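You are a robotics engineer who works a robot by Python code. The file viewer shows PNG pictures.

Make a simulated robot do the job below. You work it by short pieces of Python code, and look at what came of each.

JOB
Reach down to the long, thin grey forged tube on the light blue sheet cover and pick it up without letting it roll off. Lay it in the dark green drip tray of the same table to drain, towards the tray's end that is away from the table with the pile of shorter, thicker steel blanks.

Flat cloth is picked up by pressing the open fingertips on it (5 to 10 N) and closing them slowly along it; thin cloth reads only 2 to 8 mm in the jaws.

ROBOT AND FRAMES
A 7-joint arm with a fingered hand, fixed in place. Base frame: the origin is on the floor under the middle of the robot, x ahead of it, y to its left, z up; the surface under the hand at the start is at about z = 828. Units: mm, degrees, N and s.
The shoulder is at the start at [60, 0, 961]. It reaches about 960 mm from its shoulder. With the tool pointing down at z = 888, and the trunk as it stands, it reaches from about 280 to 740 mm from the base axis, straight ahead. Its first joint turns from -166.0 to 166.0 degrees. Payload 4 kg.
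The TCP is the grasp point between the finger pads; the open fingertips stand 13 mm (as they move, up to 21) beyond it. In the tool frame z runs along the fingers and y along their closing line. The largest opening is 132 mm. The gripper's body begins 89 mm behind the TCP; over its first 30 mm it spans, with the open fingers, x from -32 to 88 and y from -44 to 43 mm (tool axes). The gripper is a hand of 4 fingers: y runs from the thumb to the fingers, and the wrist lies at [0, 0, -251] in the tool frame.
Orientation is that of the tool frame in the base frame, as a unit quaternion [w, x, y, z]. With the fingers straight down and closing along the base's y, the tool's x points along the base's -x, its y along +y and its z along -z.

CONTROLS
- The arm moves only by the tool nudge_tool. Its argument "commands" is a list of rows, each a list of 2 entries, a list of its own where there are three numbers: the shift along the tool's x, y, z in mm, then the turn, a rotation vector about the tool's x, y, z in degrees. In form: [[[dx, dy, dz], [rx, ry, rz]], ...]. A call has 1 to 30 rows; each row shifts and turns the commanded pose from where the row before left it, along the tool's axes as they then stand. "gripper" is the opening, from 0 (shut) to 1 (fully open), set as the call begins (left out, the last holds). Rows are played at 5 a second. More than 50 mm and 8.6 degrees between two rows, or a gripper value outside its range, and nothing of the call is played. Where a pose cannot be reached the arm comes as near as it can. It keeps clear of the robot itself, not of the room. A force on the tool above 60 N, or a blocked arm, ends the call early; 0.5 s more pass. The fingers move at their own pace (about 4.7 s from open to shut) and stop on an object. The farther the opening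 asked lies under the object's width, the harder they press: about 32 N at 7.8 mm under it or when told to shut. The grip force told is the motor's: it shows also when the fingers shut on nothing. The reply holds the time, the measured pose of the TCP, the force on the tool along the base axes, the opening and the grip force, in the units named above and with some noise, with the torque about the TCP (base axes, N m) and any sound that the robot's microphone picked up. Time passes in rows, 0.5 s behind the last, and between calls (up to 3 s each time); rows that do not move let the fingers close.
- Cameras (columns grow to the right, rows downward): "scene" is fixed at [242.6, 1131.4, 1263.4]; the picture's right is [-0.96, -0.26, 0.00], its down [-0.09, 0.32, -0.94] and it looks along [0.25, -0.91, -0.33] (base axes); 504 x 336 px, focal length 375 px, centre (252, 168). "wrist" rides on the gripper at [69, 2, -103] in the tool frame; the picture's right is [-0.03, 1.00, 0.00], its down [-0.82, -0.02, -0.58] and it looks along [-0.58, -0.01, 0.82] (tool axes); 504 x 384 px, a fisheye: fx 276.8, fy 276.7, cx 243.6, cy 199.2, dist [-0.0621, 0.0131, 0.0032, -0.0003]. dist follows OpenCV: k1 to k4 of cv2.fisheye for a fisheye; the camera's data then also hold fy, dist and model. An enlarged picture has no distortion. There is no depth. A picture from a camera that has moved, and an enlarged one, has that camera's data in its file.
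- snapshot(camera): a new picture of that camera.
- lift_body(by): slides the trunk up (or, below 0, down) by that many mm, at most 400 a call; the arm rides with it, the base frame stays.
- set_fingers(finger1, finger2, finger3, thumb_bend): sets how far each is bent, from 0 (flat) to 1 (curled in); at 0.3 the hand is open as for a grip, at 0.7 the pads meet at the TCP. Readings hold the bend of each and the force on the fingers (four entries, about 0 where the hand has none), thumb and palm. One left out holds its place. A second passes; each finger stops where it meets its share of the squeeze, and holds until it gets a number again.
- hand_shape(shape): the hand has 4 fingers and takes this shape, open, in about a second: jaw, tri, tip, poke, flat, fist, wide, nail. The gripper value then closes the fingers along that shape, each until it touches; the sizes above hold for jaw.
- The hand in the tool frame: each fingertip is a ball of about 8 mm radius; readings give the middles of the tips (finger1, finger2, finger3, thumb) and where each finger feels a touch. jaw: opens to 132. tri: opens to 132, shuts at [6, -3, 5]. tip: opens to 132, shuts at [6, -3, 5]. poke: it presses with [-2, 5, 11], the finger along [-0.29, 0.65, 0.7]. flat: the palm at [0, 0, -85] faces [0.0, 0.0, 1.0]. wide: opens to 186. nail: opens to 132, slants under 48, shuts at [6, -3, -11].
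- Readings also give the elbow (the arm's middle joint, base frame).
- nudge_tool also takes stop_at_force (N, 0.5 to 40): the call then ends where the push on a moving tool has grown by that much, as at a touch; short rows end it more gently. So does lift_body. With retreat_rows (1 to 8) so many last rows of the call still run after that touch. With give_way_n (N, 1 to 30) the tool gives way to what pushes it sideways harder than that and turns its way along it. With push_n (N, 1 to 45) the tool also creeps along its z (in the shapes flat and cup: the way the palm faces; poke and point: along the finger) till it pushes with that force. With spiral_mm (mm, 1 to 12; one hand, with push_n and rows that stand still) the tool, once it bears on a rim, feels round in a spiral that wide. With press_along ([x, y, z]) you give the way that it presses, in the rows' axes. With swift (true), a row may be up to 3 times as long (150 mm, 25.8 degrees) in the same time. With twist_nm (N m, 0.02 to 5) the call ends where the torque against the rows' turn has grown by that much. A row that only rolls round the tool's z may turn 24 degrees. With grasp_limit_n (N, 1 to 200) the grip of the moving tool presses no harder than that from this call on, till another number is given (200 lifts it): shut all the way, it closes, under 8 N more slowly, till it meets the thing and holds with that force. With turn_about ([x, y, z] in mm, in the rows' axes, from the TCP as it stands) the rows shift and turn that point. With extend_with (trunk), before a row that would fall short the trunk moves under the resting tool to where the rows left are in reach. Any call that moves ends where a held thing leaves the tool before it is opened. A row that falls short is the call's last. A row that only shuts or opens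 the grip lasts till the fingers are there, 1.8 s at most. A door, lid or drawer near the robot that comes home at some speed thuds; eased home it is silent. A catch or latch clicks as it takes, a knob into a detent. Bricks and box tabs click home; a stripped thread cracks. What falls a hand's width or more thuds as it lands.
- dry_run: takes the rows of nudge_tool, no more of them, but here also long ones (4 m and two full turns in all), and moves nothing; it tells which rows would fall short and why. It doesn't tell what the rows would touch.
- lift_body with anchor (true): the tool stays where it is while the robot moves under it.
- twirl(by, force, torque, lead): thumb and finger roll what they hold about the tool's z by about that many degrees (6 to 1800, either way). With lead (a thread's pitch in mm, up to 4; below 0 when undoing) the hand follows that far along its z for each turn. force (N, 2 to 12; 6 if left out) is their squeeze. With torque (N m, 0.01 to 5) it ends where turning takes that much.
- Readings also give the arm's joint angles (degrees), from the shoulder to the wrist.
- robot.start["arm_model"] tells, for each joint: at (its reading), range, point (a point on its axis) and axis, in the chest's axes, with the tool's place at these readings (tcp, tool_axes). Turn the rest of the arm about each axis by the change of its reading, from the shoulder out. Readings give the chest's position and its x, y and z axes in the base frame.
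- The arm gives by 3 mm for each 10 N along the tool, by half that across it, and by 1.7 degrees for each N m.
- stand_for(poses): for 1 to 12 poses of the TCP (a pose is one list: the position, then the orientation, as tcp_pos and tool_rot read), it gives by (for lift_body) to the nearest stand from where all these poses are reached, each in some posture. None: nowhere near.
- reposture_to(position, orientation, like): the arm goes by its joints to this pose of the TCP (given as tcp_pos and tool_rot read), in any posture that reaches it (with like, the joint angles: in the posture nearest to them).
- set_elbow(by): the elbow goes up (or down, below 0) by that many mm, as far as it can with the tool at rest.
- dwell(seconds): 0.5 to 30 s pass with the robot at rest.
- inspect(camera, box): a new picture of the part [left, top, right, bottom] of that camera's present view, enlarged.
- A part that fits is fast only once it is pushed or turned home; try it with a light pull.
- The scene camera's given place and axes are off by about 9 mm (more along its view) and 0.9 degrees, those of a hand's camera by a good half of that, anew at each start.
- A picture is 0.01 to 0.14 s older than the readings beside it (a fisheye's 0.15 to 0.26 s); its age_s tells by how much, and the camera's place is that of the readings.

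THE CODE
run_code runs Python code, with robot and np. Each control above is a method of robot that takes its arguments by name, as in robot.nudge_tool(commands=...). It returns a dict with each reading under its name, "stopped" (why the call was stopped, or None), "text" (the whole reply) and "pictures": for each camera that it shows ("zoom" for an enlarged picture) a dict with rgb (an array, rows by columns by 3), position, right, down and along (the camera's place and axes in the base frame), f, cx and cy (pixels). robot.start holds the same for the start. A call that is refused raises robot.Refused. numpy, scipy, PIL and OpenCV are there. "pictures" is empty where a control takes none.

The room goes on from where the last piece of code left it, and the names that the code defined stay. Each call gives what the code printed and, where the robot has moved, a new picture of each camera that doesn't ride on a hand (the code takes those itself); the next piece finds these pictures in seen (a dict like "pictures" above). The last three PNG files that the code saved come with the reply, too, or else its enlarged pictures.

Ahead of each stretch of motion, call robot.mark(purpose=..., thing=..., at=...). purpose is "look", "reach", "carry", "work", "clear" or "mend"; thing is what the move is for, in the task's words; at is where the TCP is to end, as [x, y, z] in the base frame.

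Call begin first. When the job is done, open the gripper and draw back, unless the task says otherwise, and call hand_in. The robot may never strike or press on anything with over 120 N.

Request:
begin()

```text
The code runs in /workdir/runs/start0.
time: 0.0
tcp_pos: [367.5, -189.3, 1209.9]
tool_rot: [0.0, 0.0, 1.0, 0.0]
force: [-0.2, 0.4, 0.4]
torque: [-0.01, 0.04, 0.0]
width: 131.8
gripper_force: 0.0
shape: jaw
bend: [0.3, 0.3, 0.3, 0.3]
finger forces: [0.1, 0.1, 0.0, 0.0, 0.0, 0.1]
fingertips: [[18.3, 73.8, 4.7], [-18.9, 74.3, 5.1], [-17.7, -73.5, 4.3], [17.8, -74.2, 4.5]]
joint angles: [25.2, 3.0, -6.9, 69.9, 0.4, 107.1, -122.0]
elbow: [108.7, -28.0, 1326.8]
trunk travel left (down, up): [-406.0, 184.0]
chest position: [0.7, -0.9, 961.5]
chest axes: [[1.0, -0.0002, -0.0001], [0.0002, 1.0, 0.0], [0.0001, 0.0, 1.0]]
at 0 s; pictures: scene
```

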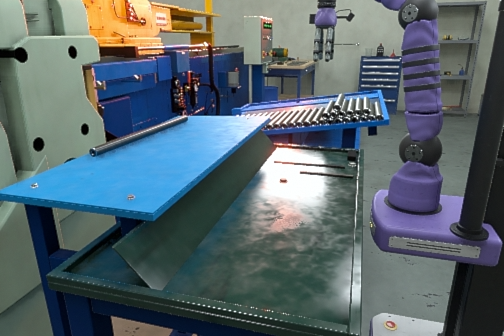

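```python
from PIL import Image
import json
print({k:v for k,v in robot.start.items() if k not in('pictures','text')})
def save(p,name,s=1):
    im=Image.fromarray(np.asarray(p['rgb']).astype('uint8'))
    if s!=1: im=im.resize((im.width*s,im.height*s),Image.LANCZOS)
    im.save(name)
r=robot.snapshot(camera='scene'); S0=r['pictures']['scene']; save(S0,'s0.png',3)
r=robot.snapshot(camera='wrist'); W0=r['pictures']['wrist']; save(W0,'w0.png',2)
print({k:v for k,v in W0.items() if k!='rgb'})
print({k:v for k,v in S0.items() if k!='rgb'})
```

```text
{'stopped': None, 'time': 0.0, 'tcp_pos': [367.5, -189.3, 1209.9], 'tool_rot': [0.0, 0.0, 1.0, 0.0], 'force': [-0.2, 0.4, 0.4], 'torque': [-0.01, 0.04, 0.0], 'width': 131.8, 'gripper_force': 0.0, 'shape': 'jaw', 'bend': [0.3, 0.3, 0.3, 0.3], 'finger forces': [0.1, 0.1, 0.0, 0.0, 0.0, 0.1], 'fingertips': [[18.3, 73.8, 4.7], [-18.9, 74.3, 5.1], [-17.7, -73.5, 4.3], [17.8, -74.2, 4.5]], 'joint angles': [25.2, 3.0, -6.9, 69.9, 0.4, 107.1, -122.0], 'elbow': [108.7, -28.0, 1326.8], 'trunk travel left (down, up)': [-406.0, 184.0], 'chest position': [0.7, -0.9, 961.5], 'chest axes': [[1.0, -0.0002, -0.0001], [0.0002, 1.0, 0.0], [0.0001, 0.0, 1.0]], 'arm_model': {'at': [25.25, 3.01, -6.9, 69.92, 0.38, 107.1, -122.0], 'range': [[-164.0, 164.0], [-84.0, 118.0], [-147.0, 147.0], [2.0, 147.0], [-164.0, 164.0], [-115.0, 115.0], [-172.0, 172.0]], 'point': [[59.9, 0.0, -165.4], [59.9, 0.0, 0.2], [65.1, -2.5, 110.9], [109.1, -28.2, 367.4], [185.5, -75.8, 434.3], [367.6, -189.6, 500.4], [367.6, -189.6, 430.4]], 'axis': [[0.0001, 0.0, -1.0], [0.4265, 0.9045, 0.0001], [0.0473, -0.0224, 0.9986], [0.5319, 0.8468, -0.0062], [0.8103, -0.5069, 0.294], [0.5303, 0.8478, 0.0001], [0.0001, 0.0001, -1.0]], 'slides': [False, False, False, False, False, False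, False], 'tcp': [367.6, -189.6, 249.0], 'tool_axes': [[-1.0, 0.0004, -0.0001], [0.0004, 1.0, 0.0001], [0.0001, 0.0001, -1.0]]}}
{'position': array([ 297.8, -187.9, 1312.4]), 'right': array([2.590e-02, 9.997e-01, 7.000e-04]), 'down': array([ 0.8155, -0.0215,  0.5783]), 'along': array([ 0.5781, -0.0145, -0.8158]), 'f': 276.8, 'cx': 243.6, 'cy': 199.2, 'fy': 276.7, 'dist': array([-0.0621,  0.0131,  0.0032, -0.0003]), 'model': 'fisheye', 'age_s': 0.249}
{'position': array([ 242.6, 1131.4, 1263.4]), 'right': array([-0.9646, -0.2637,  0.    ]), 'down': array([-0.087 ,  0.3182, -0.944 ]), 'along': array([ 0.2489, -0.9106, -0.3299]), 'f': 374.6, 'cx': 252.0, 'cy': 168.0, 'age_s': 0.065}
at 0 s; pictures: s0.png, w0.png
```

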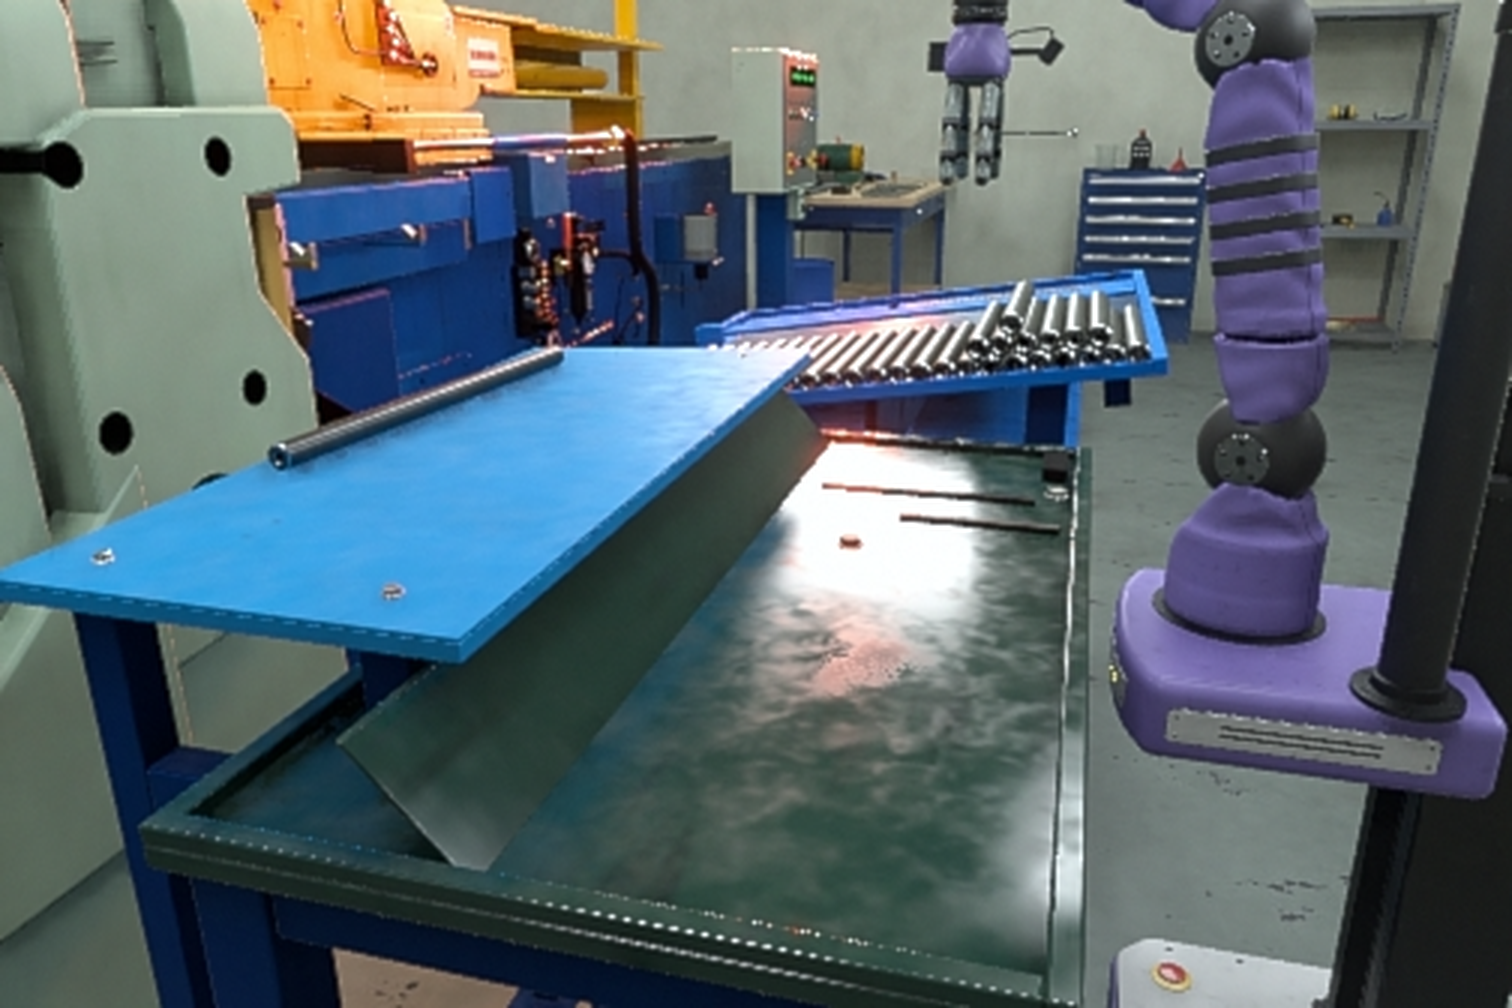

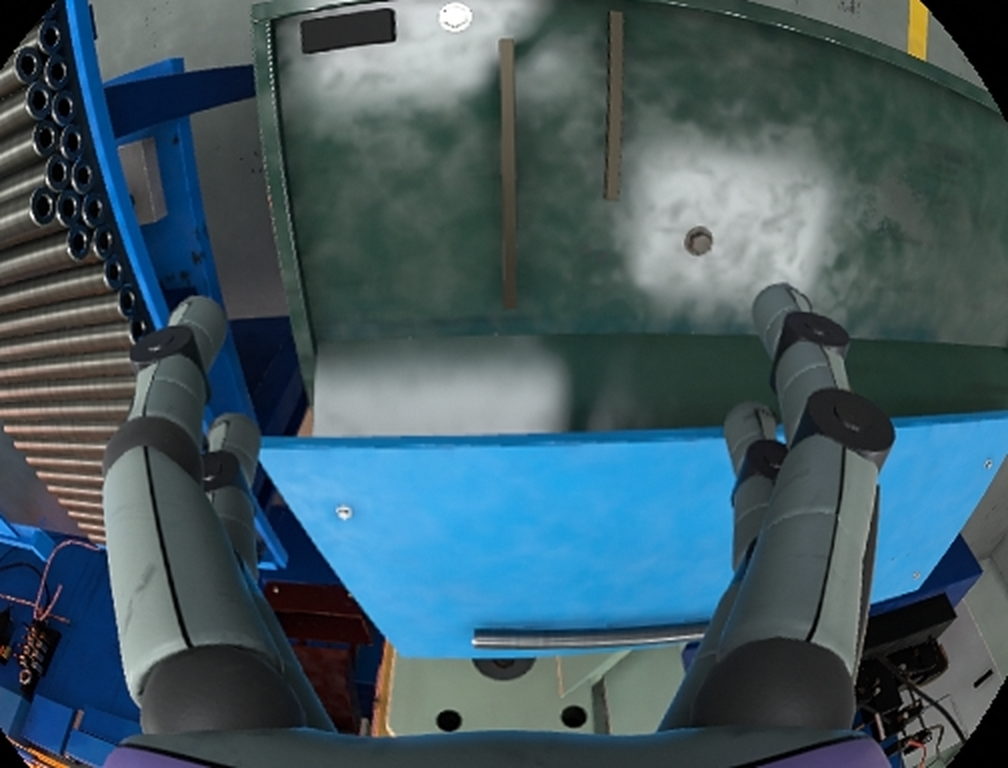

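```python
Z={}
def zoom(cam,box,name):
    r=robot.inspect(camera=cam,box=box); p=r['pictures']['zoom']; Z[name]=p; save(p,name+'.png',2)
    print(name,p['rgb'].shape,{k:v for k,v in p.items() if k!='rgb'})
    return p
zoom('scene',[70,100,200,180],'za')
zoom('wrist',[220,280,380,360],'zb')
zoom('scene',[0,130,170,240],'zc')
```

```text
za (336, 504, 3) {'position': array([ 242.6, 1131.4, 1263.4]), 'right': array([-0.9646, -0.2637,  0.    ]), 'down': array([-0.087 ,  0.3182, -0.944 ]), 'along': array([ 0.2489, -0.9106, -0.3299]), 'f': 1452.2, 'cx': 705.6, 'cy': 276.6, 'age_s': 0.065}
zb (504, 504, 3) {'position': array([ 297.8, -187.9, 1312.4]), 'right': array([2.590e-02, 9.997e-01, 7.000e-04]), 'down': array([ 0.8155, -0.0215,  0.5783]), 'along': array([ 0.5781, -0.0145, -0.8158]), 'f': 672.8, 'cx': 66.7, 'cy': -107.9, 'age_s': 0.249}
zc (336, 504, 3) {'position': array([ 242.6, 1131.4, 1263.4]), 'right': array([-0.9646, -0.2637,  0.    ]), 'down': array([-0.087 ,  0.3182, -0.944 ]), 'along': array([ 0.2489, -0.9106, -0.3299]), 'f': 1110.5, 'cx': 747.1, 'cy': 117.6, 'age_s': 0.065}
at 0 s; pictures: za.png, zb.png, zc.png
```

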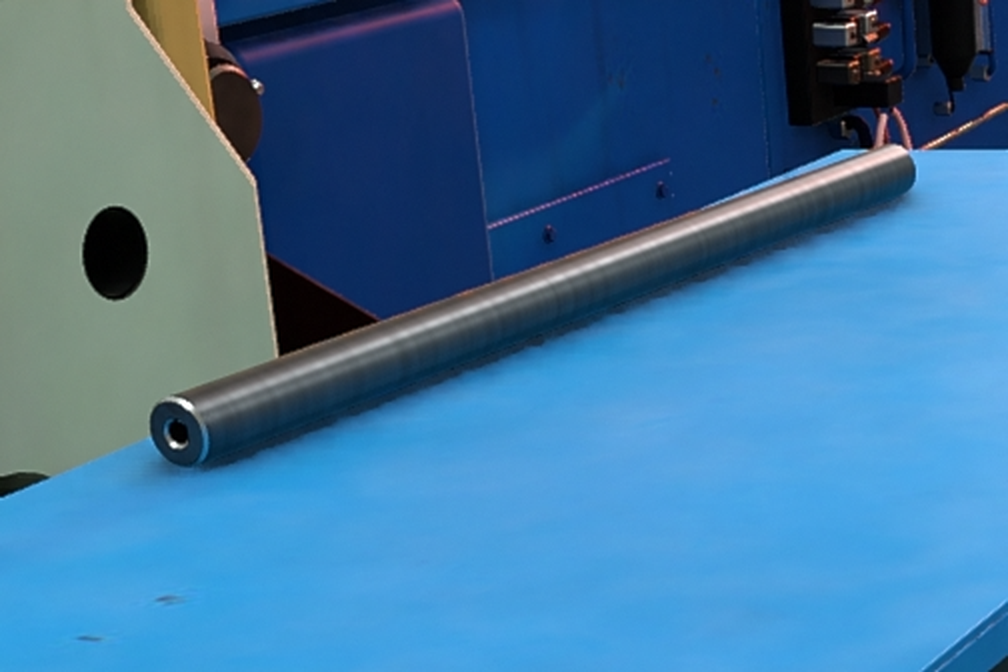

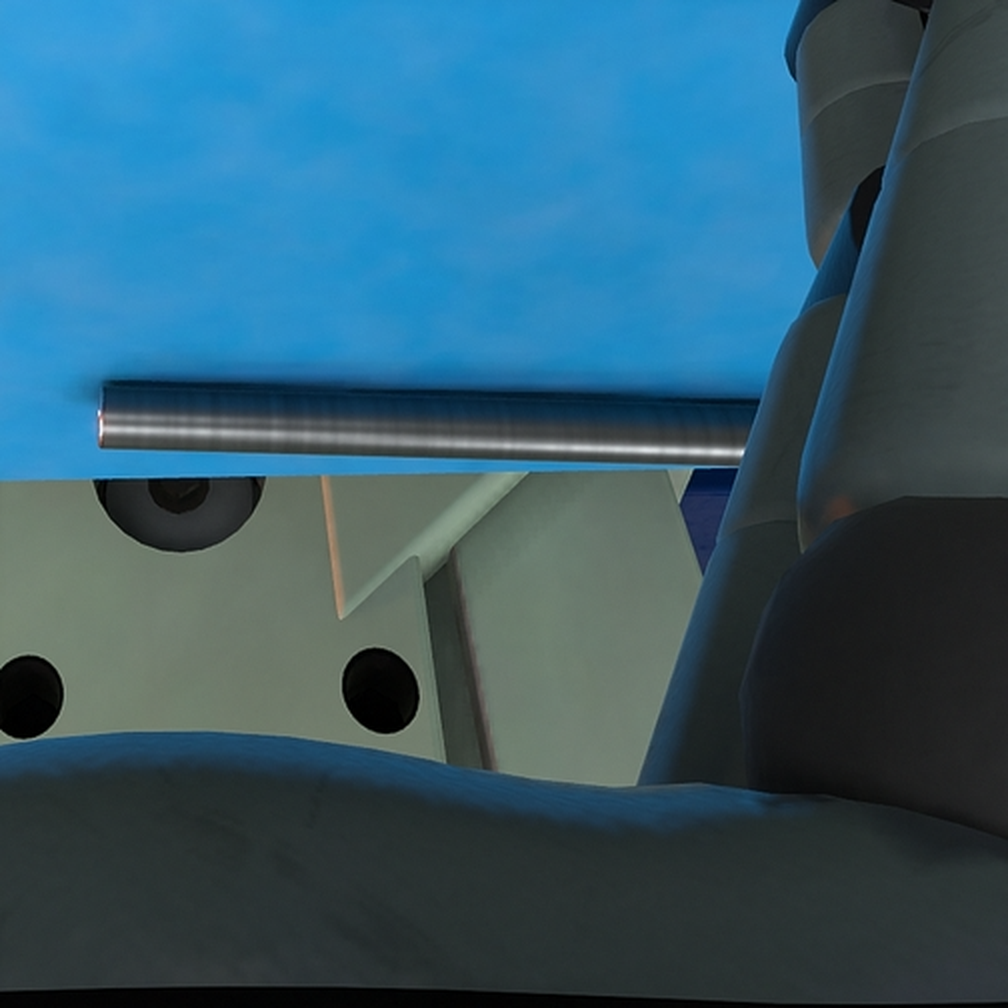

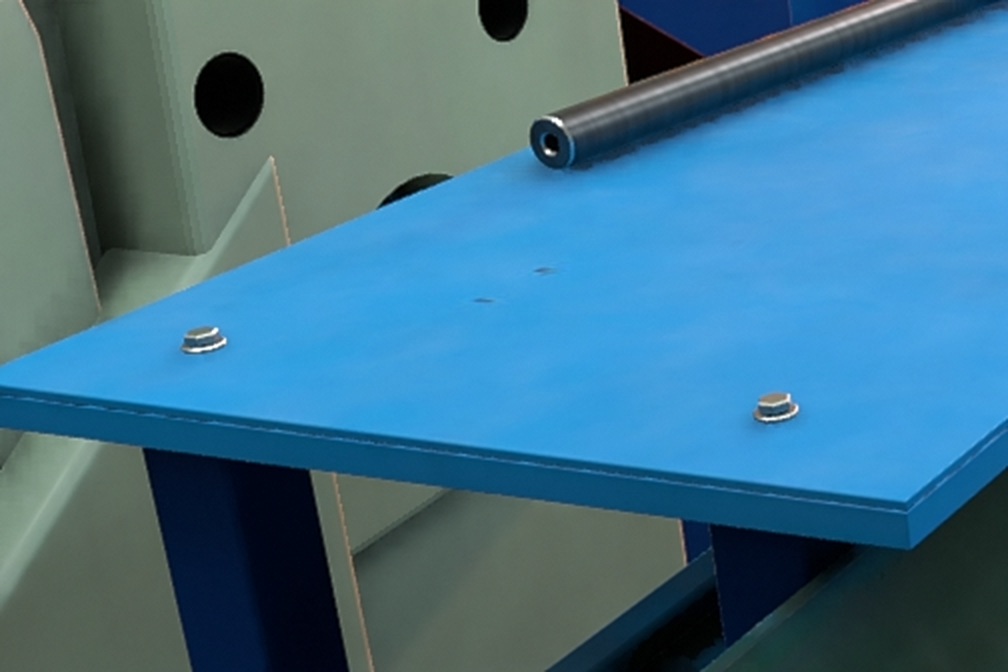

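```python
zoom('scene',[170,95,290,175],'zd')
zoom('scene',[260,130,380,210],'ze')
zoom('wrist',[420,190,504,310],'zf')
```

```text
zd (336, 504, 3) {'position': array([ 242.6, 1131.4, 1263.4]), 'right': array([-0.9646, -0.2637,  0.    ]), 'down': array([-0.087 ,  0.3182, -0.944 ]), 'along': array([ 0.2489, -0.9106, -0.3299]), 'f': 1573.2, 'cx': 344.4, 'cy': 306.6, 'age_s': 0.065}
ze (336, 504, 3) {'position': array([ 242.6, 1131.4, 1263.4]), 'right': array([-0.9646, -0.2637,  0.    ]), 'down': array([-0.087 ,  0.3182, -0.944 ]), 'along': array([ 0.2489, -0.9106, -0.3299]), 'f': 1573.2, 'cx': -33.6, 'cy': 159.6, 'age_s': 0.065}
zf (504, 504, 3) {'position': array([ 297.8, -187.9, 1312.4]), 'right': array([2.590e-02, 9.997e-01, 7.000e-04]), 'down': array([ 0.8155, -0.0215,  0.5783]), 'along': array([ 0.5781, -0.0145, -0.8158]), 'f': 535.9, 'cx': -410.3, 'cy': 71.5, 'age_s': 0.249}
at 0 s; pictures: zd.png, ze.png, zf.png
```

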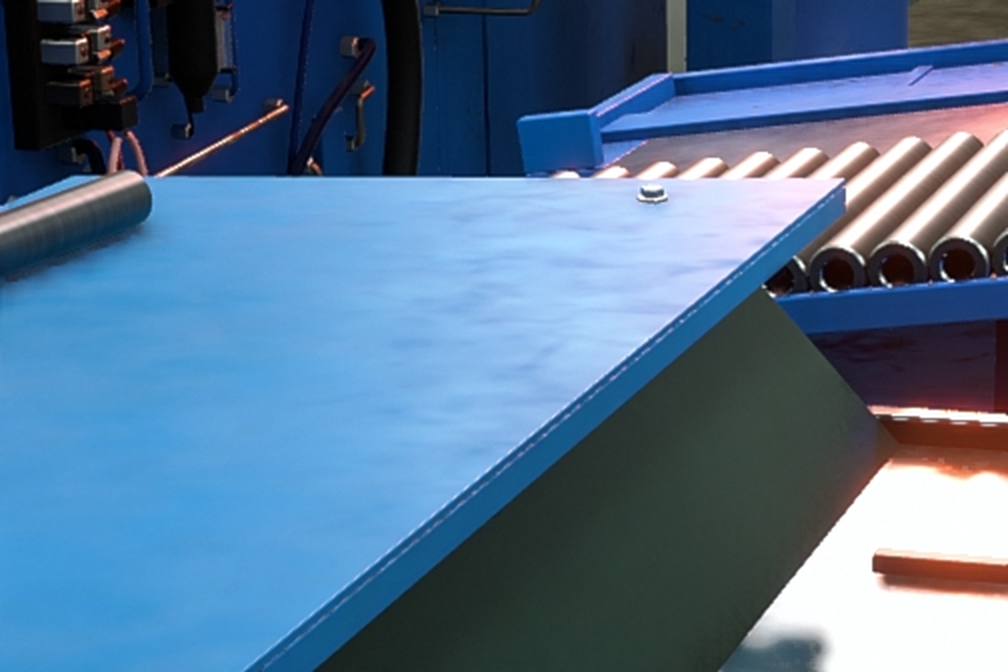

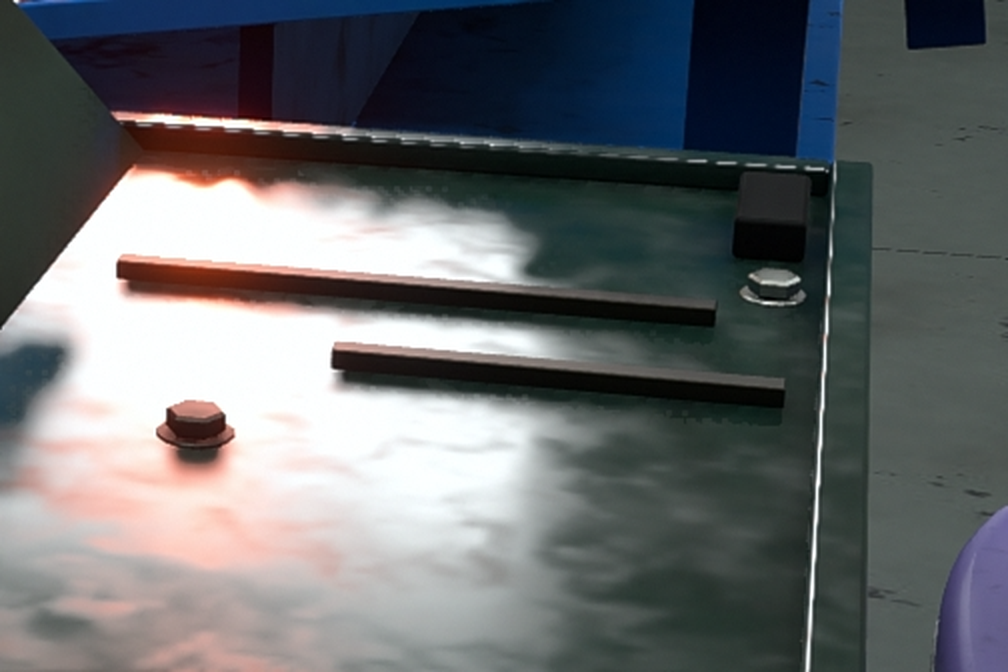

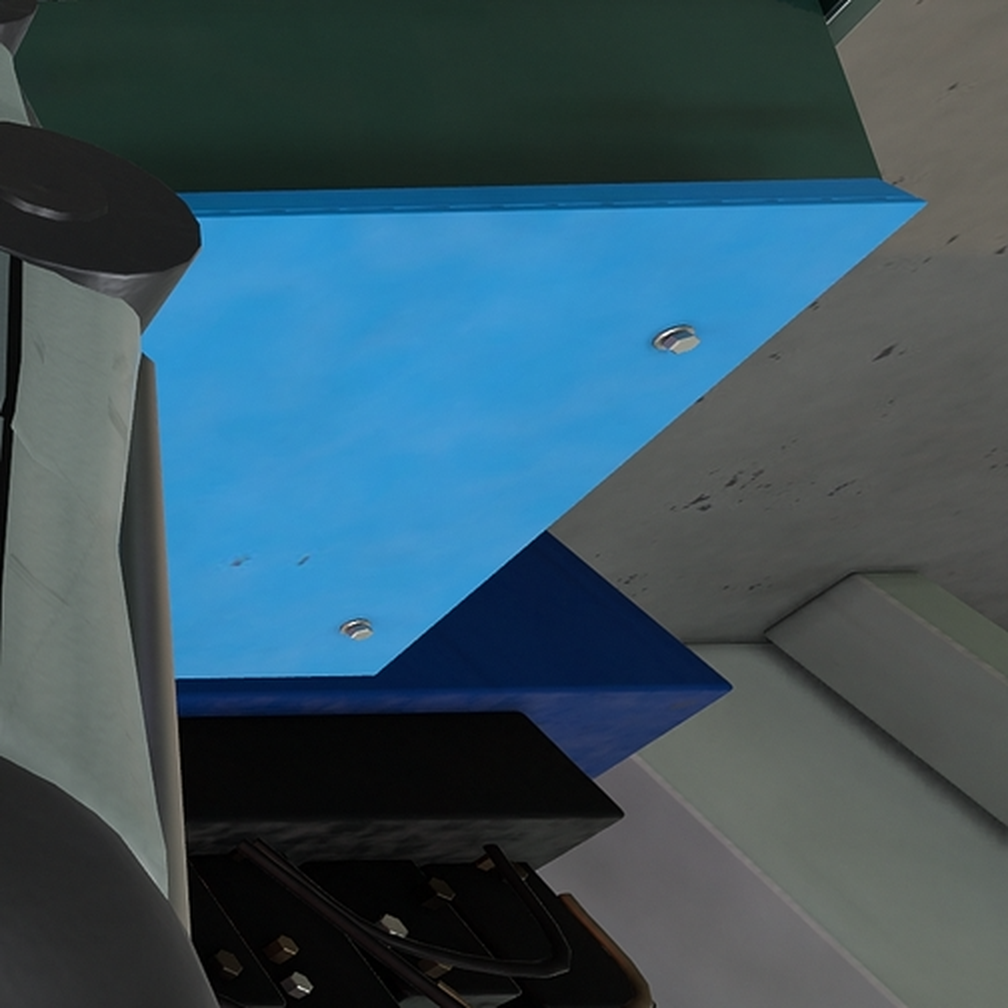

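```python
zoom('wrist',[110,200,250,340],'zg')
zoom('wrist',[200,0,380,180],'zh')
zoom('scene',[295,0,385,70],'zi')
```

```text
zg (504, 504, 3) {'position': array([ 297.8, -187.9, 1312.4]), 'right': array([2.590e-02, 9.997e-01, 7.000e-04]), 'down': array([ 0.8155, -0.0215,  0.5783]), 'along': array([ 0.5781, -0.0145, -0.8158]), 'f': 793.1, 'cx': 481.8, 'cy': -2.5, 'age_s': 0.249}
zh (504, 504, 3) {'position': array([ 297.8, -187.9, 1312.4]), 'right': array([2.590e-02, 9.997e-01, 7.000e-04]), 'down': array([ 0.8155, -0.0215,  0.5783]), 'along': array([ 0.5781, -0.0145, -0.8158]), 'f': 509.0, 'cx': 118.7, 'cy': 539.6, 'age_s': 0.249}
zi (336, 504, 3) {'position': array([ 242.6, 1131.4, 1263.4]), 'right': array([-0.9646, -0.2637,  0.    ]), 'down': array([-0.087 ,  0.3182, -0.944 ]), 'along': array([ 0.2489, -0.9106, -0.3299]), 'f': 1798.0, 'cx': -170.4, 'cy': 806.4, 'age_s': 0.065}
at 0 s; pictures: zg.png, zh.png, zi.png
```

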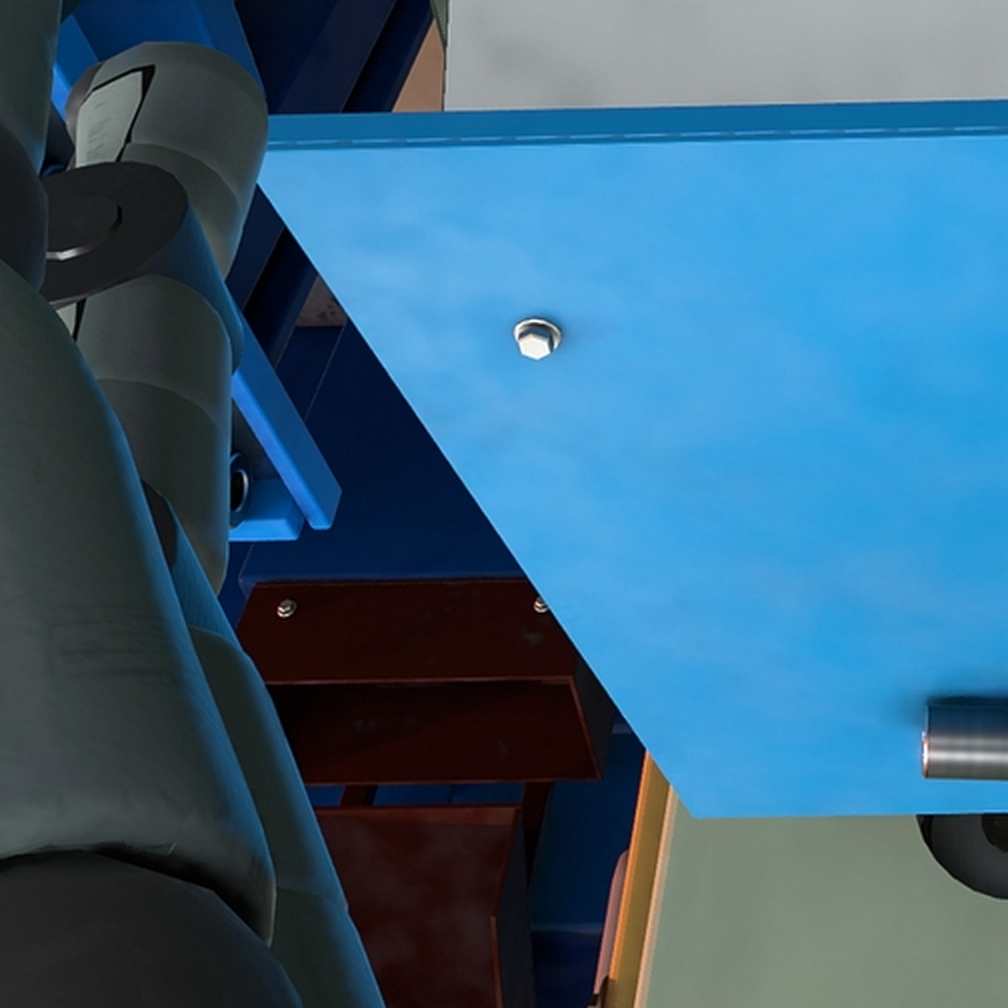

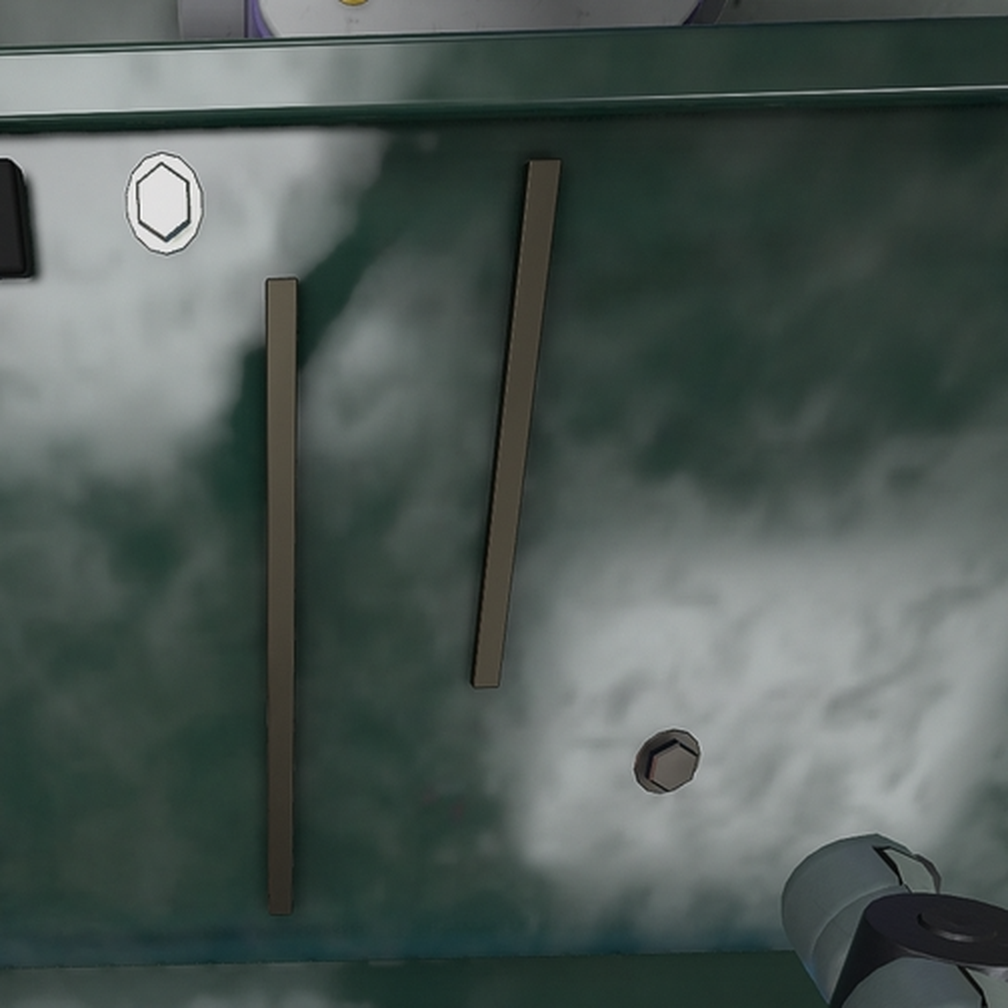

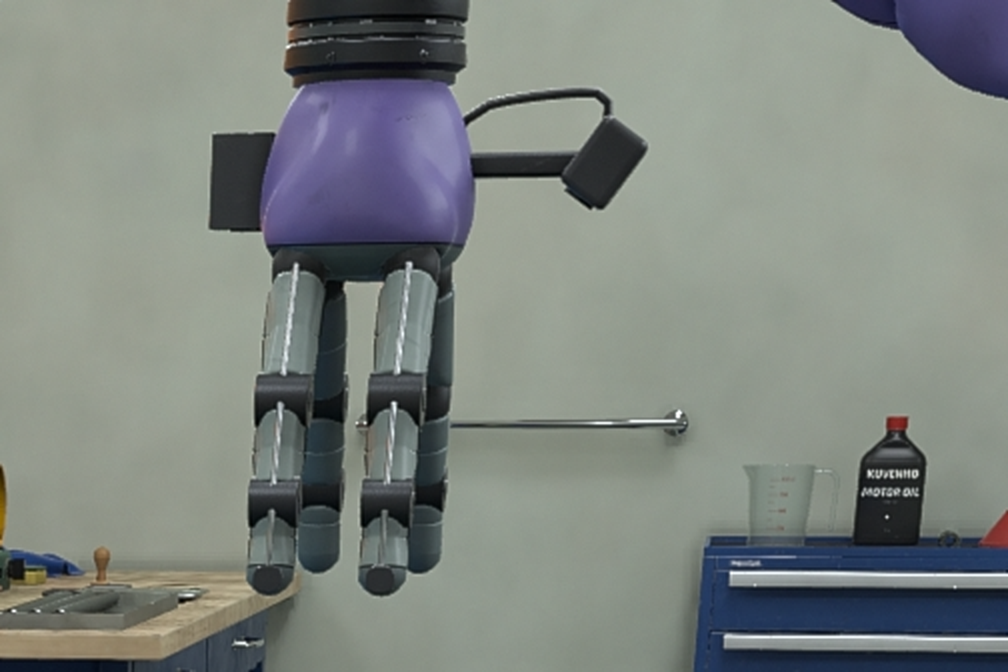

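```python
import cv2
from scipy.spatial.transform import Rotation as Rot
from scipy.optimize import least_squares
def camdir(p,u,v):
    if p.get('model')=='fisheye':
        K=np.array([[p['f'],0,p['cx']],[0,p['fy'],p['cy']],[0,0,1]])
        x,y=cv2.fisheye.undistortPoints(np.array([[[u,v]]],float),K,np.array(p['dist'],float))[0,0]
    else: x,y=(u-p['cx'])/p['f'],(v-p['cy'])/p['f']
    d=np.array([x,y,1.]); return d/np.linalg.norm(d)
def Rcam(p): return np.array([p['right'],p['down'],p['along']],float).T
def ray(p,u,v,s=2):
    return np.array(p['position'],float),Rcam(p)@camdir(p,u/s,v/s)
def tri(rays):
    A=np.zeros((3,3));b=np.zeros(3)
    for o,d in rays:
        d=d/np.linalg.norm(d);M=np.eye(3)-np.outer(d,d);A+=M;b+=M@o
    X=np.linalg.solve(A,b)
    return X,[np.linalg.norm(np.cross(X-o,d/np.linalg.norm(d))) for o,d in rays]
def onz(r,z): o,d=r; return o+d*(z-o[2])/d[2]
M={'boltA':(('zc',775,399),('zf',683,344)),
'boltB':(('zc',203,332),('zf',361,632)),
'boltC':(('zd',652,188),('zg',536,344)),
'cornNL':(('zc',906,502),('zf',927,202)),
'cornFR':(('zd',72,176),('zg',692,818)),
'mark1':(('zc',545,271),('zf',238,562)),
'mark2':(('zc',484,300),('zf',304,560)),
'plug':(('ze',195,410),('zh',673,766)),
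'plug2':(('ze',774,275),('zh',163,200)),
'bar1a':(('ze',119,259),('zh',281,914)),
'bar1b':(('ze',716,303),('zh',282,279)),
'bar2a':(('ze',335,346),('zh',486,687)),
'bar2b':(('ze',784,383),('zh',545,160)),
'tubeR':(('zd',130,195),('zb',101,415)),
}
for k,(a,b) in M.items():
    X,e=tri([ray(Z[a[0]],*a[1:]),ray(Z[b[0]],*b[1:])]);print(k,X.round(1),np.round(e,1))
tcp=np.array([367.5,-189.3,1209.9])
def proj(p,X,s=2):
    c=Rcam(p).T@(np.array(X)-p['position']); 
    if p.get('model')=='fisheye':
        K=np.array([[p['f'],0,p['cx']],[0,p['fy'],p['cy']],[0,0,1]])
        return cv2.fisheye.distortPoints(np.array([[c[:2]/c[2]]]),K,np.array(p['dist'],float))[0,0]*s
    return np.array([p['cx']+p['f']*c[0]/c[2],p['cy']+p['f']*c[1]/c[2]])*s
for t in robot.start['fingertips']:
    print(proj(Z['zi'],tcp+np.array(t)*[-1,1,-1]))
```

```text
boltA [679.2 505.1 954.9] [4.8 4.8]
boltB [924.6 504.3 954.3] [4.5 4.5]
boltC [ 668.6 -333.6  958.7] [9.9 9.9]
cornNL [600.7 555.3 948.5] [4.8 4.8]
cornFR [ 971.9 -322.3  952.3] [10. 10.]
mark1 [855.8 398.3 949.2] [5.8 5.8]
mark2 [855.7 435.3 949.4] [5.2 5.2]
plug [451.8  12.9 833.6] [8.6 8.6]
plug2 [ 241.4 -213.5  830.3] [9.4 9.4]
bar1a [ 522.3 -171.7  832. ] [10.3 10.3]
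bar1b [ 264.6 -170.6  830.1] [9.7 9.7]
bar2a [412.7 -78.7 831.6] [9.9 9.9]
bar2b [234.5 -77.2 829.9] [9. 9.]
tubeR [ 890.3 -218.5  966.2] [8.6 8.6]
[347.19167432 543.89767013]
[233.20291237 543.76601023]
[284.09394365 522.48114289]
[382.03156869 524.08991608]
at 0 s; pictures: none, as the robot has not moved
```

```python
zoom('wrist',[50,130,170,250],'zj')
zoom('wrist',[330,125,450,245],'zk')
zoom('scene',[30,190,250,336],'zl')
```

```text
zj (504, 504, 3) {'position': array([ 297.8, -187.9, 1312.4]), 'right': array([2.590e-02, 9.997e-01, 7.000e-04]), 'down': array([ 0.8155, -0.0215,  0.5783]), 'along': array([ 0.5781, -0.0145, -0.8158]), 'f': 795.0, 'cx': 721.2, 'cy': 287.7, 'age_s': 0.249}
zk (504, 504, 3) {'position': array([ 297.8, -187.9, 1312.4]), 'right': array([2.590e-02, 9.997e-01, 7.000e-04]), 'down': array([ 0.8155, -0.0215,  0.5783]), 'along': array([ 0.5781, -0.0145, -0.8158]), 'f': 735.1, 'cx': -239.2, 'cy': 305.1, 'age_s': 0.249}
zl (336, 504, 3) {'position': array([ 242.6, 1131.4, 1263.4]), 'right': array([-0.9646, -0.2637,  0.    ]), 'down': array([-0.087 ,  0.3182, -0.944 ]), 'along': array([ 0.2489, -0.9106, -0.3299]), 'f': 858.1, 'cx': 508.6, 'cy': -48.9, 'age_s': 0.065}
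at 0 s; pictures: zj.png, zk.png, zl.png
```

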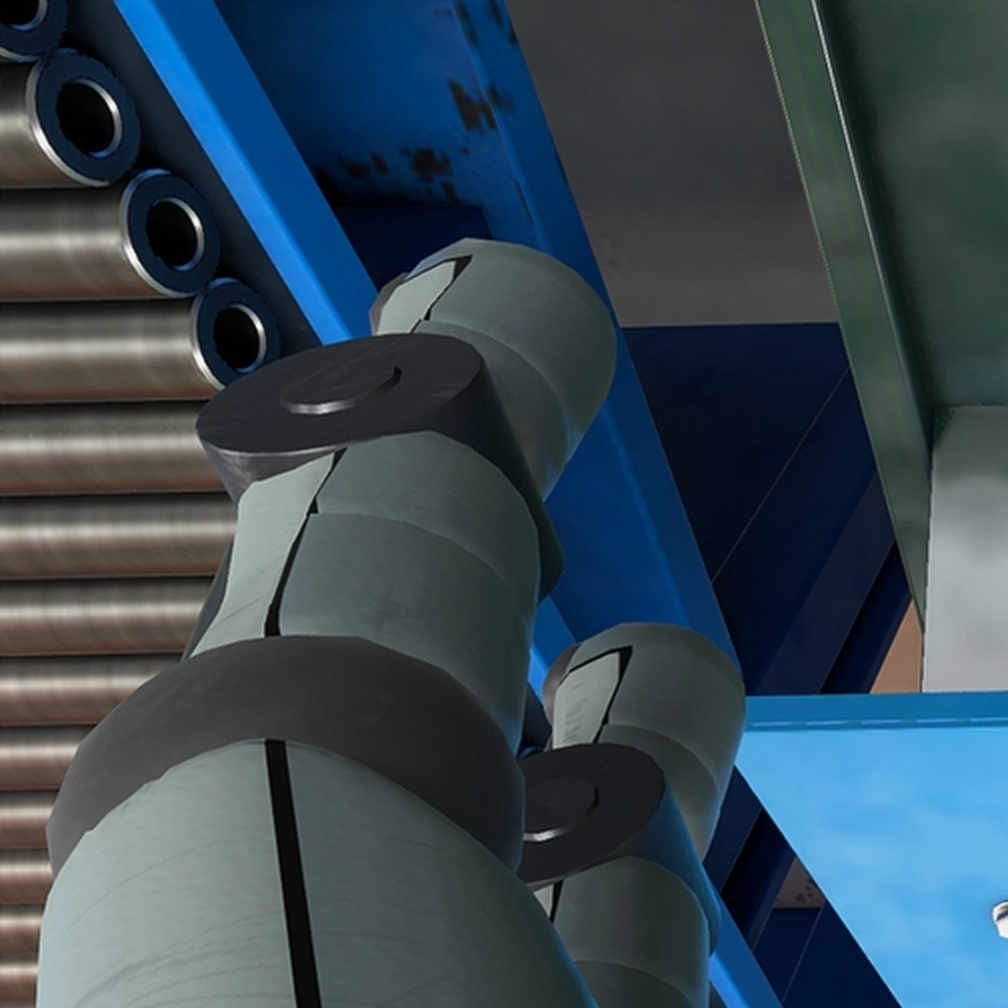

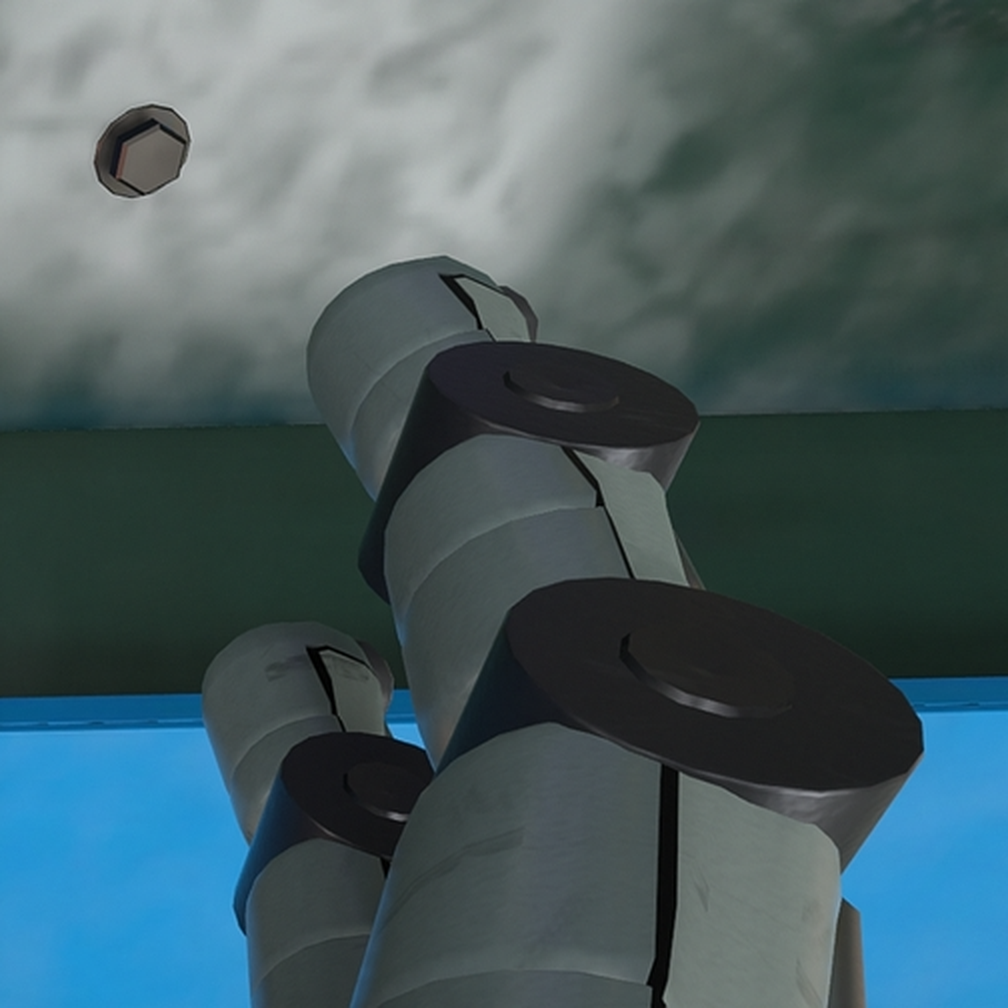

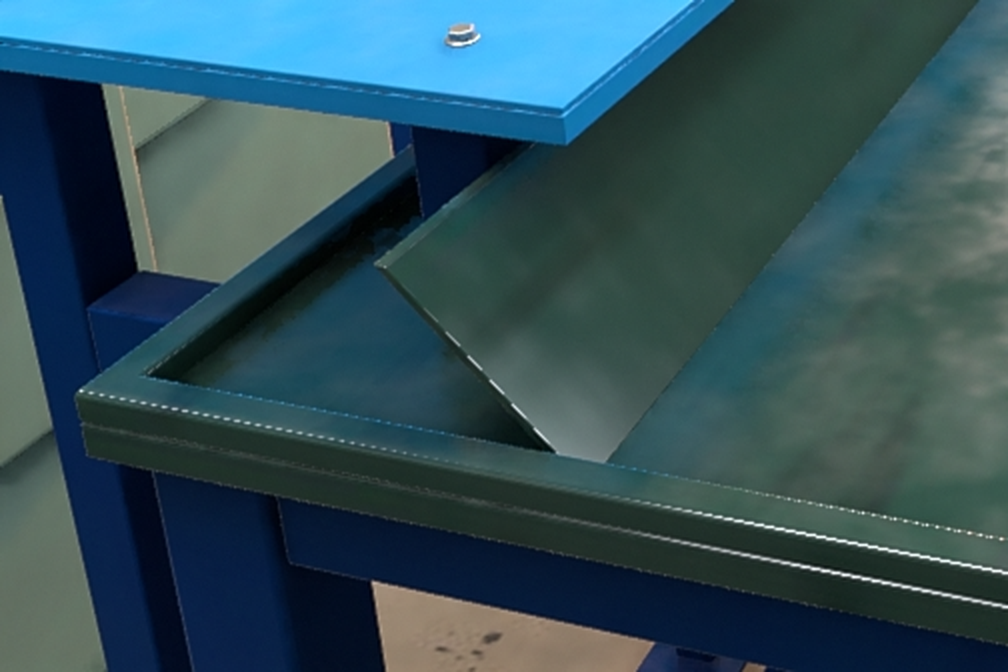

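```python
tips=[tcp+np.array(t)*[-1,1,-1] for t in [[18,74,4.7],[-18,74,4.7],[-18,-74,4.7],[18,-74,4.7]]]
print([proj(Z['zk'],t).round() for t in tips[:2]],[proj(Z['zj'],t).round() for t in tips[2:]])
known=[(tips[0],('zi',382,571),1.0),(tips[1],('zi',270,571),1.0),(tips[2],('zi',319,552),1.0),(tips[3],('zi',422,552),1.0),
(tips[0],('zk',420,362),1.0),(tips[1],('zk',292,702),1.0),(tips[2],('zj',648,710),1.0),(tips[3],('zj',497,345),1.0)]
def isw(p): return abs(p['position'][1]-1131.4)>1
def cray(p,u,v,x,s=2):
    c=x[6:12] if isw(p) else x[:6]
    R=Rcam(p)
    return np.array(p['position'],float)+R@c[:3], R@Rot.from_rotvec(np.radians(c[3:])).apply(camdir(p,u/s,v/s))
keys=[k for k in M if k!='tubeR']
def res(x):
    r=list(x[:3]/[5,5,8])+list(x[3:6]/0.55)+list(x[6:9]/3)+list(x[9:12]/0.3)
    P={}
    for k in keys:
        rays=[cray(Z[a[0]],a[1],a[2],x) for a in M[k]]
        X,e=tri(rays);P[k]=X
        for o,d in rays: r+=list(np.cross(X-o,d)/0.7)
    for X,a,s in known:
        o,d=cray(Z[a[0]],a[1],a[2],x); r+=list(np.cross(X-o,d)/s)
    zc=x[12]
    r+=[(P[k][2]-zc)/0.7 for k in('cornNL','cornFR','mark1','mark2')]
    r+=[(P[k][2]-x[13])/0.7 for k in('boltA','boltB','boltC')]
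    r+=[(P[k][2]-x[14])/1 for k in('bar1a','bar1b','bar2a','bar2b')]
    return np.array(r)
sol=least_squares(res,np.r_[np.zeros(12),950,955,835]);cx=sol.x;print(cx.round(2),sol.cost)
for k in M:
    X,e=tri([cray(Z[a[0]],a[1],a[2],cx) for a in M[k]]);print(k,X.round(1),np.round(e,1))
zc=cx[12]
# near end of tube
for rr in (11,12,13,14):
    X=onz(cray(Z['za'],177,432,cx),zc+rr); o,d=cray(Z['za'],177,432,cx)
    dist=np.linalg.norm(X-o)
    a=np.arccos(cray(Z['za'],174,397,cx)[1]@cray(Z['za'],184,467,cx)[1]/np.linalg.norm(d)**2)
    print(rr,X.round(1),dist*np.linalg.norm(camdir(Z['za'],87,198.5)-camdir(Z['za'],92,233.5)))
for nm,uv,z in [('rim near-left outer',(143,825),850),('rim inner',(195,812),850),('rim near inner r',(1045,983),850),('rim outer r',(1082,1005),850),('rim far r',(1090,449),850),('sheet foot',(490,868),828),('sheet foot far',(828,441),828),('sheet top',(338,740),900)]:
    print(nm,onz(cray(S0,*uv,cx,3),z).round())
```

```text
[array([455., 340.]), array([323., 696.])] [array([607., 703.]), array([447., 331.])]
[ 4.7000e-01 -3.3000e+00 -3.9000e-01  3.3000e-01 -6.5000e-01  1.8000e-01
 -1.2500e+00 -6.3000e-01 -5.1000e+00  3.0000e-02  2.7000e-01  9.0000e-02
  9.5685e+02  9.6269e+02  8.3926e+02] 7.5187114059498255
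boltA [680.8 512.2 962.7] [0.1 0.1]
boltB [927.3 511.8 962.5] [0.3 0.3]
boltC [ 678.8 -334.6  962.8] [0.2 0.2]
cornNL [601.6 562.2 956.4] [0.1 0.1]
cornFR [ 986.4 -323.   956.9] [0.2 0.2]
mark1 [859.4 405.6 956.9] [0.4 0.4]
mark2 [858.9 442.6 957.2] [0. 0.]
plug [456.6  15.  840.6] [0.6 0.6]
plug2 [ 248.  -211.7  840.9] [0.1 0.1]
bar1a [ 528.6 -169.7  838.5] [0.2 0.2]
bar1b [ 270.7 -169.5  840. ] [0.2 0.2]
bar2a [417.9 -77.2 839.1] [0.3 0.3]
bar2b [240.3 -77.3 839.5] [0. 0.]
tubeR [ 902.3 -217.3  971.2] [0.5 0.5]
11 [954.5 276.7 967.9] 25.6710323126278
12 [952.1 279.5 968.9] 25.585115465225734
13 [949.7 282.4 969.9] 25.49919861782367
14 [947.3 285.3 970.9] 25.413281770421605
rim near-left outer [779. 658. 850.]
rim inner [758. 637. 850.]
rim near inner r [230. 647. 850.]
rim outer r [211. 658. 850.]
rim far r [ 210. -365.  850.]
sheet foot [564. 613. 828.]
sheet foot far [ 570. -393.  828.]
sheet top [665. 608. 900.]
at 0 s; pictures: none, as the robot has not moved
```

```python
E1=np.array([949.7,282.4,969.7]);E2=np.array([902.3,-217.3,969.7])
C=(E1+E2)/2; ax=(E1-E2)/np.linalg.norm(E1-E2); print(C,ax,np.linalg.norm(E1-E2))
def Rtool(th,a):
    a=np.array(a,float);a/=np.linalg.norm(a)
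    n=np.array([a[1],-a[0],0]);t=np.radians(th)
    z=n*np.sin(t)+np.array([0,0,-np.cos(t)]);return np.array([a,np.cross(z,a),z]).T
def q(R): x=Rot.from_matrix(R).as_quat(); return [float(x[3]),float(x[0]),float(x[1]),float(x[2])]
def Rq(w): return Rot.from_quat([w[1],w[2],w[3],w[0]]).as_matrix()
for yc,zc_ in((0,10),(20,6)):
  for th in (34,36,38,40,42,44,46,50):
    R=Rtool(th,ax);P=C-R@[0,yc,zc_];W=P-251*R[:,2]
    r=robot.stand_for(poses=[list(map(float,P))+q(R)])
    print(yc,th,P.round(),round(np.hypot(W[0]-60,W[1])),round(W[2]),r['text'][:150])
def onx(r,x): o,d=r; return o+d*(x-o[0])/d[0]
for nm,uv in(('dist',(562,385)),('mid',(708,675))):
    for xx in (27,28,29): print(nm,((onx(cray(Z['zk'],*uv,cx),tcp[0]-xx)-tcp)*[-1,1,-1]).round(1))
def ony(r,y): o,d=r; return o+d*(y-o[1])/d[1]
for nm,uv,yy in(('base',(411,265),35),('mid',(396,400),58),('dist',(387,502),70),('tip',(382,571),74)):
    print(nm,((ony(cray(Z['zi'],*uv,cx),tcp[1]+yy)-tcp)*[-1,1,-1]).round(1))
```

```text
[926.    32.55 969.7 ] [0.09443302 0.99553122 0.        ] 501.94307446163657
0 34 [920.  33. 978.] 722 1186 by: None
0 36 [920.  33. 978.] 715 1181 by: None
0 38 [920.  33. 978.] 708 1175 by: None
0 40 [920.  33. 977.] 701 1170 by: None
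0 42 [919.  33. 977.] 694 1164 by: None
0 44 [919.  33. 977.] 687 1157 by: None
0 46 [919.  33. 977.] 681 1151 by: None
0 50 [918.  33. 976.] 669 1137 by: None
20 34 [906.  34. 963.] 708 1172 by: None
20 36 [906.  34. 963.] 701 1166 by: None
20 38 [907.  34. 962.] 695 1160 by: None
20 40 [907.  34. 961.] 688 1154 by: None
20 42 [907.  34. 961.] 682 1147 by: None
20 44 [908.  34. 960.] 676 1141 by: None
20 46 [908.  34. 959.] 670 1134 by: None
20 50 [909.  34. 958.] 659 1120 by: 100.0
dist [ 27.   69.2 -17.8]
dist [ 28.   67.7 -19.7]
dist [ 29.   66.2 -21.6]
mid [ 27.   58.3 -49. ]
mid [ 28.   57.  -50.2]
mid [ 29.   55.8 -51.4]
base [ 18.3  35.  -90.7]
mid [ 17.9  58.  -48.7]
dist [ 17.9  70.  -17.1]
tip [17.9 74.   4.4]
at 0 s; pictures: scene
```

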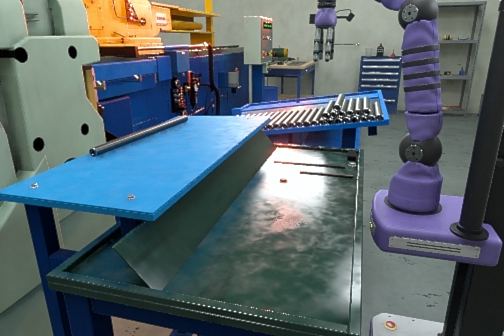

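```python
AM=robot.start['arm_model']
def fk(j):
    R=np.eye(3);t=np.zeros(3);pts=[]
    for i in range(7):
        p=np.array(AM['point'][i]);a=np.array(AM['axis'][i]);a=a/np.linalg.norm(a)
        pts.append(R@p+t)
        Ri=Rot.from_rotvec(a*np.radians(j[i]-AM['at'][i])).as_matrix()
        t=t+R@(p-Ri@p);R=R@Ri
    return R@np.array(AM['tcp'])+t,R@np.array(AM['tool_axes']).T,pts
for j4 in (2,5,10,15,20,25,30,35,40):
    j=list(AM['at']);j[3]=j4;p=fk(j)[2];print(j4,np.linalg.norm(p[5]-p[1]).round(1))
def row(P0,R0,P1,R1):
    return [list(map(float,R0.T@(P1-P0))),list(map(float,np.degrees(Rot.from_matrix(R0.T@R1).as_rotvec())))]
R0=Rq([0,0,1,0]);P0=tcp.copy()
for th in (40,42,44,46,48,50,52,55,60):
    R=Rtool(th,ax);P=C-R@[0,20,6];W=P-251*R[:,2]
    r=robot.dry_run(commands=[row(P0,R0,P,R)])
    print(th,np.linalg.norm(W-[60,0,961.5]).round(),r['text'])
```

```text
2 701.2
5 702.6
10 703.9
15 703.9
20 702.5
25 699.7
30 695.7
35 690.3
40 683.6
40 714.0 would fall short: row 1 (row 1: the arm is stretched; short by 18.0 mm and 3.0 degrees; the last pose is in reach with the trunk moved by 50.0 mm; with extend_with the robot looks for a place from which the rows are in reach)
fingertips at the last pose, as now bent (base frame): [[969.0, 46.0, 1005.0], [965.0, 10.0, 1005.0], [852.0, 21.0, 910.0], [856.0, 57.0, 910.0]]
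42 707.0 would fall short: row 1 (row 1: the arm is stretched; short by 4.0 mm and 0.0 degrees; the last pose is in reach with the trunk moved by 50.0 mm; with extend_with the robot looks for a place from which the rows are in reach)
fingertips at the last pose, as now bent (base frame): [[967.0, 46.0, 1007.0], [964.0, 10.0, 1007.0], [854.0, 21.0, 908.0], [858.0, 57.0, 908.0]]
44 699.0 every row is in reach
fingertips at the last pose, as now bent (base frame): [[966.0, 46.0, 1008.0], [963.0, 10.0, 1008.0], [857.0, 21.0, 905.0], [860.0, 56.0, 905.0]]
46 692.0 every row is in reach
fingertips at the last pose, as now bent (base frame): [[965.0, 46.0, 1010.0], [961.0, 11.0, 1010.0], [859.0, 20.0, 903.0], [862.0, 56.0, 903.0]]
48 685.0 every row is in reach
fingertips at the last pose, as now bent (base frame): [[963.0, 47.0, 1011.0], [960.0, 11.0, 1011.0], [861.0, 20.0, 901.0], [865.0, 56.0, 901.0]]
50 678.0 every row is in reach
fingertips at the last pose, as now bent (base frame): [[962.0, 47.0, 1012.0], [958.0, 11.0, 1012.0], [864.0, 20.0, 899.0], [867.0, 56.0, 899.0]]
52 671.0 every row is in reach
fingertips at the last pose, as now bent (base frame): [[960.0, 47.0, 1013.0], [957.0, 11.0, 1013.0], [866.0, 20.0, 897.0], [870.0, 56.0, 897.0]]
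55 662.0 every row is in reach
fingertips at the last pose, as now bent (base frame): [[958.0, 47.0, 1015.0], [955.0, 11.0, 1015.0], [870.0, 19.0, 894.0], [874.0, 55.0, 894.0]]
60 648.0 every row is in reach
fingertips at the last pose, as now bent (base frame): [[954.0, 47.0, 1017.0], [951.0, 12.0, 1017.0], [877.0, 19.0, 889.0], [880.0, 55.0, 889.0]]
at 0 s; pictures: scene
```

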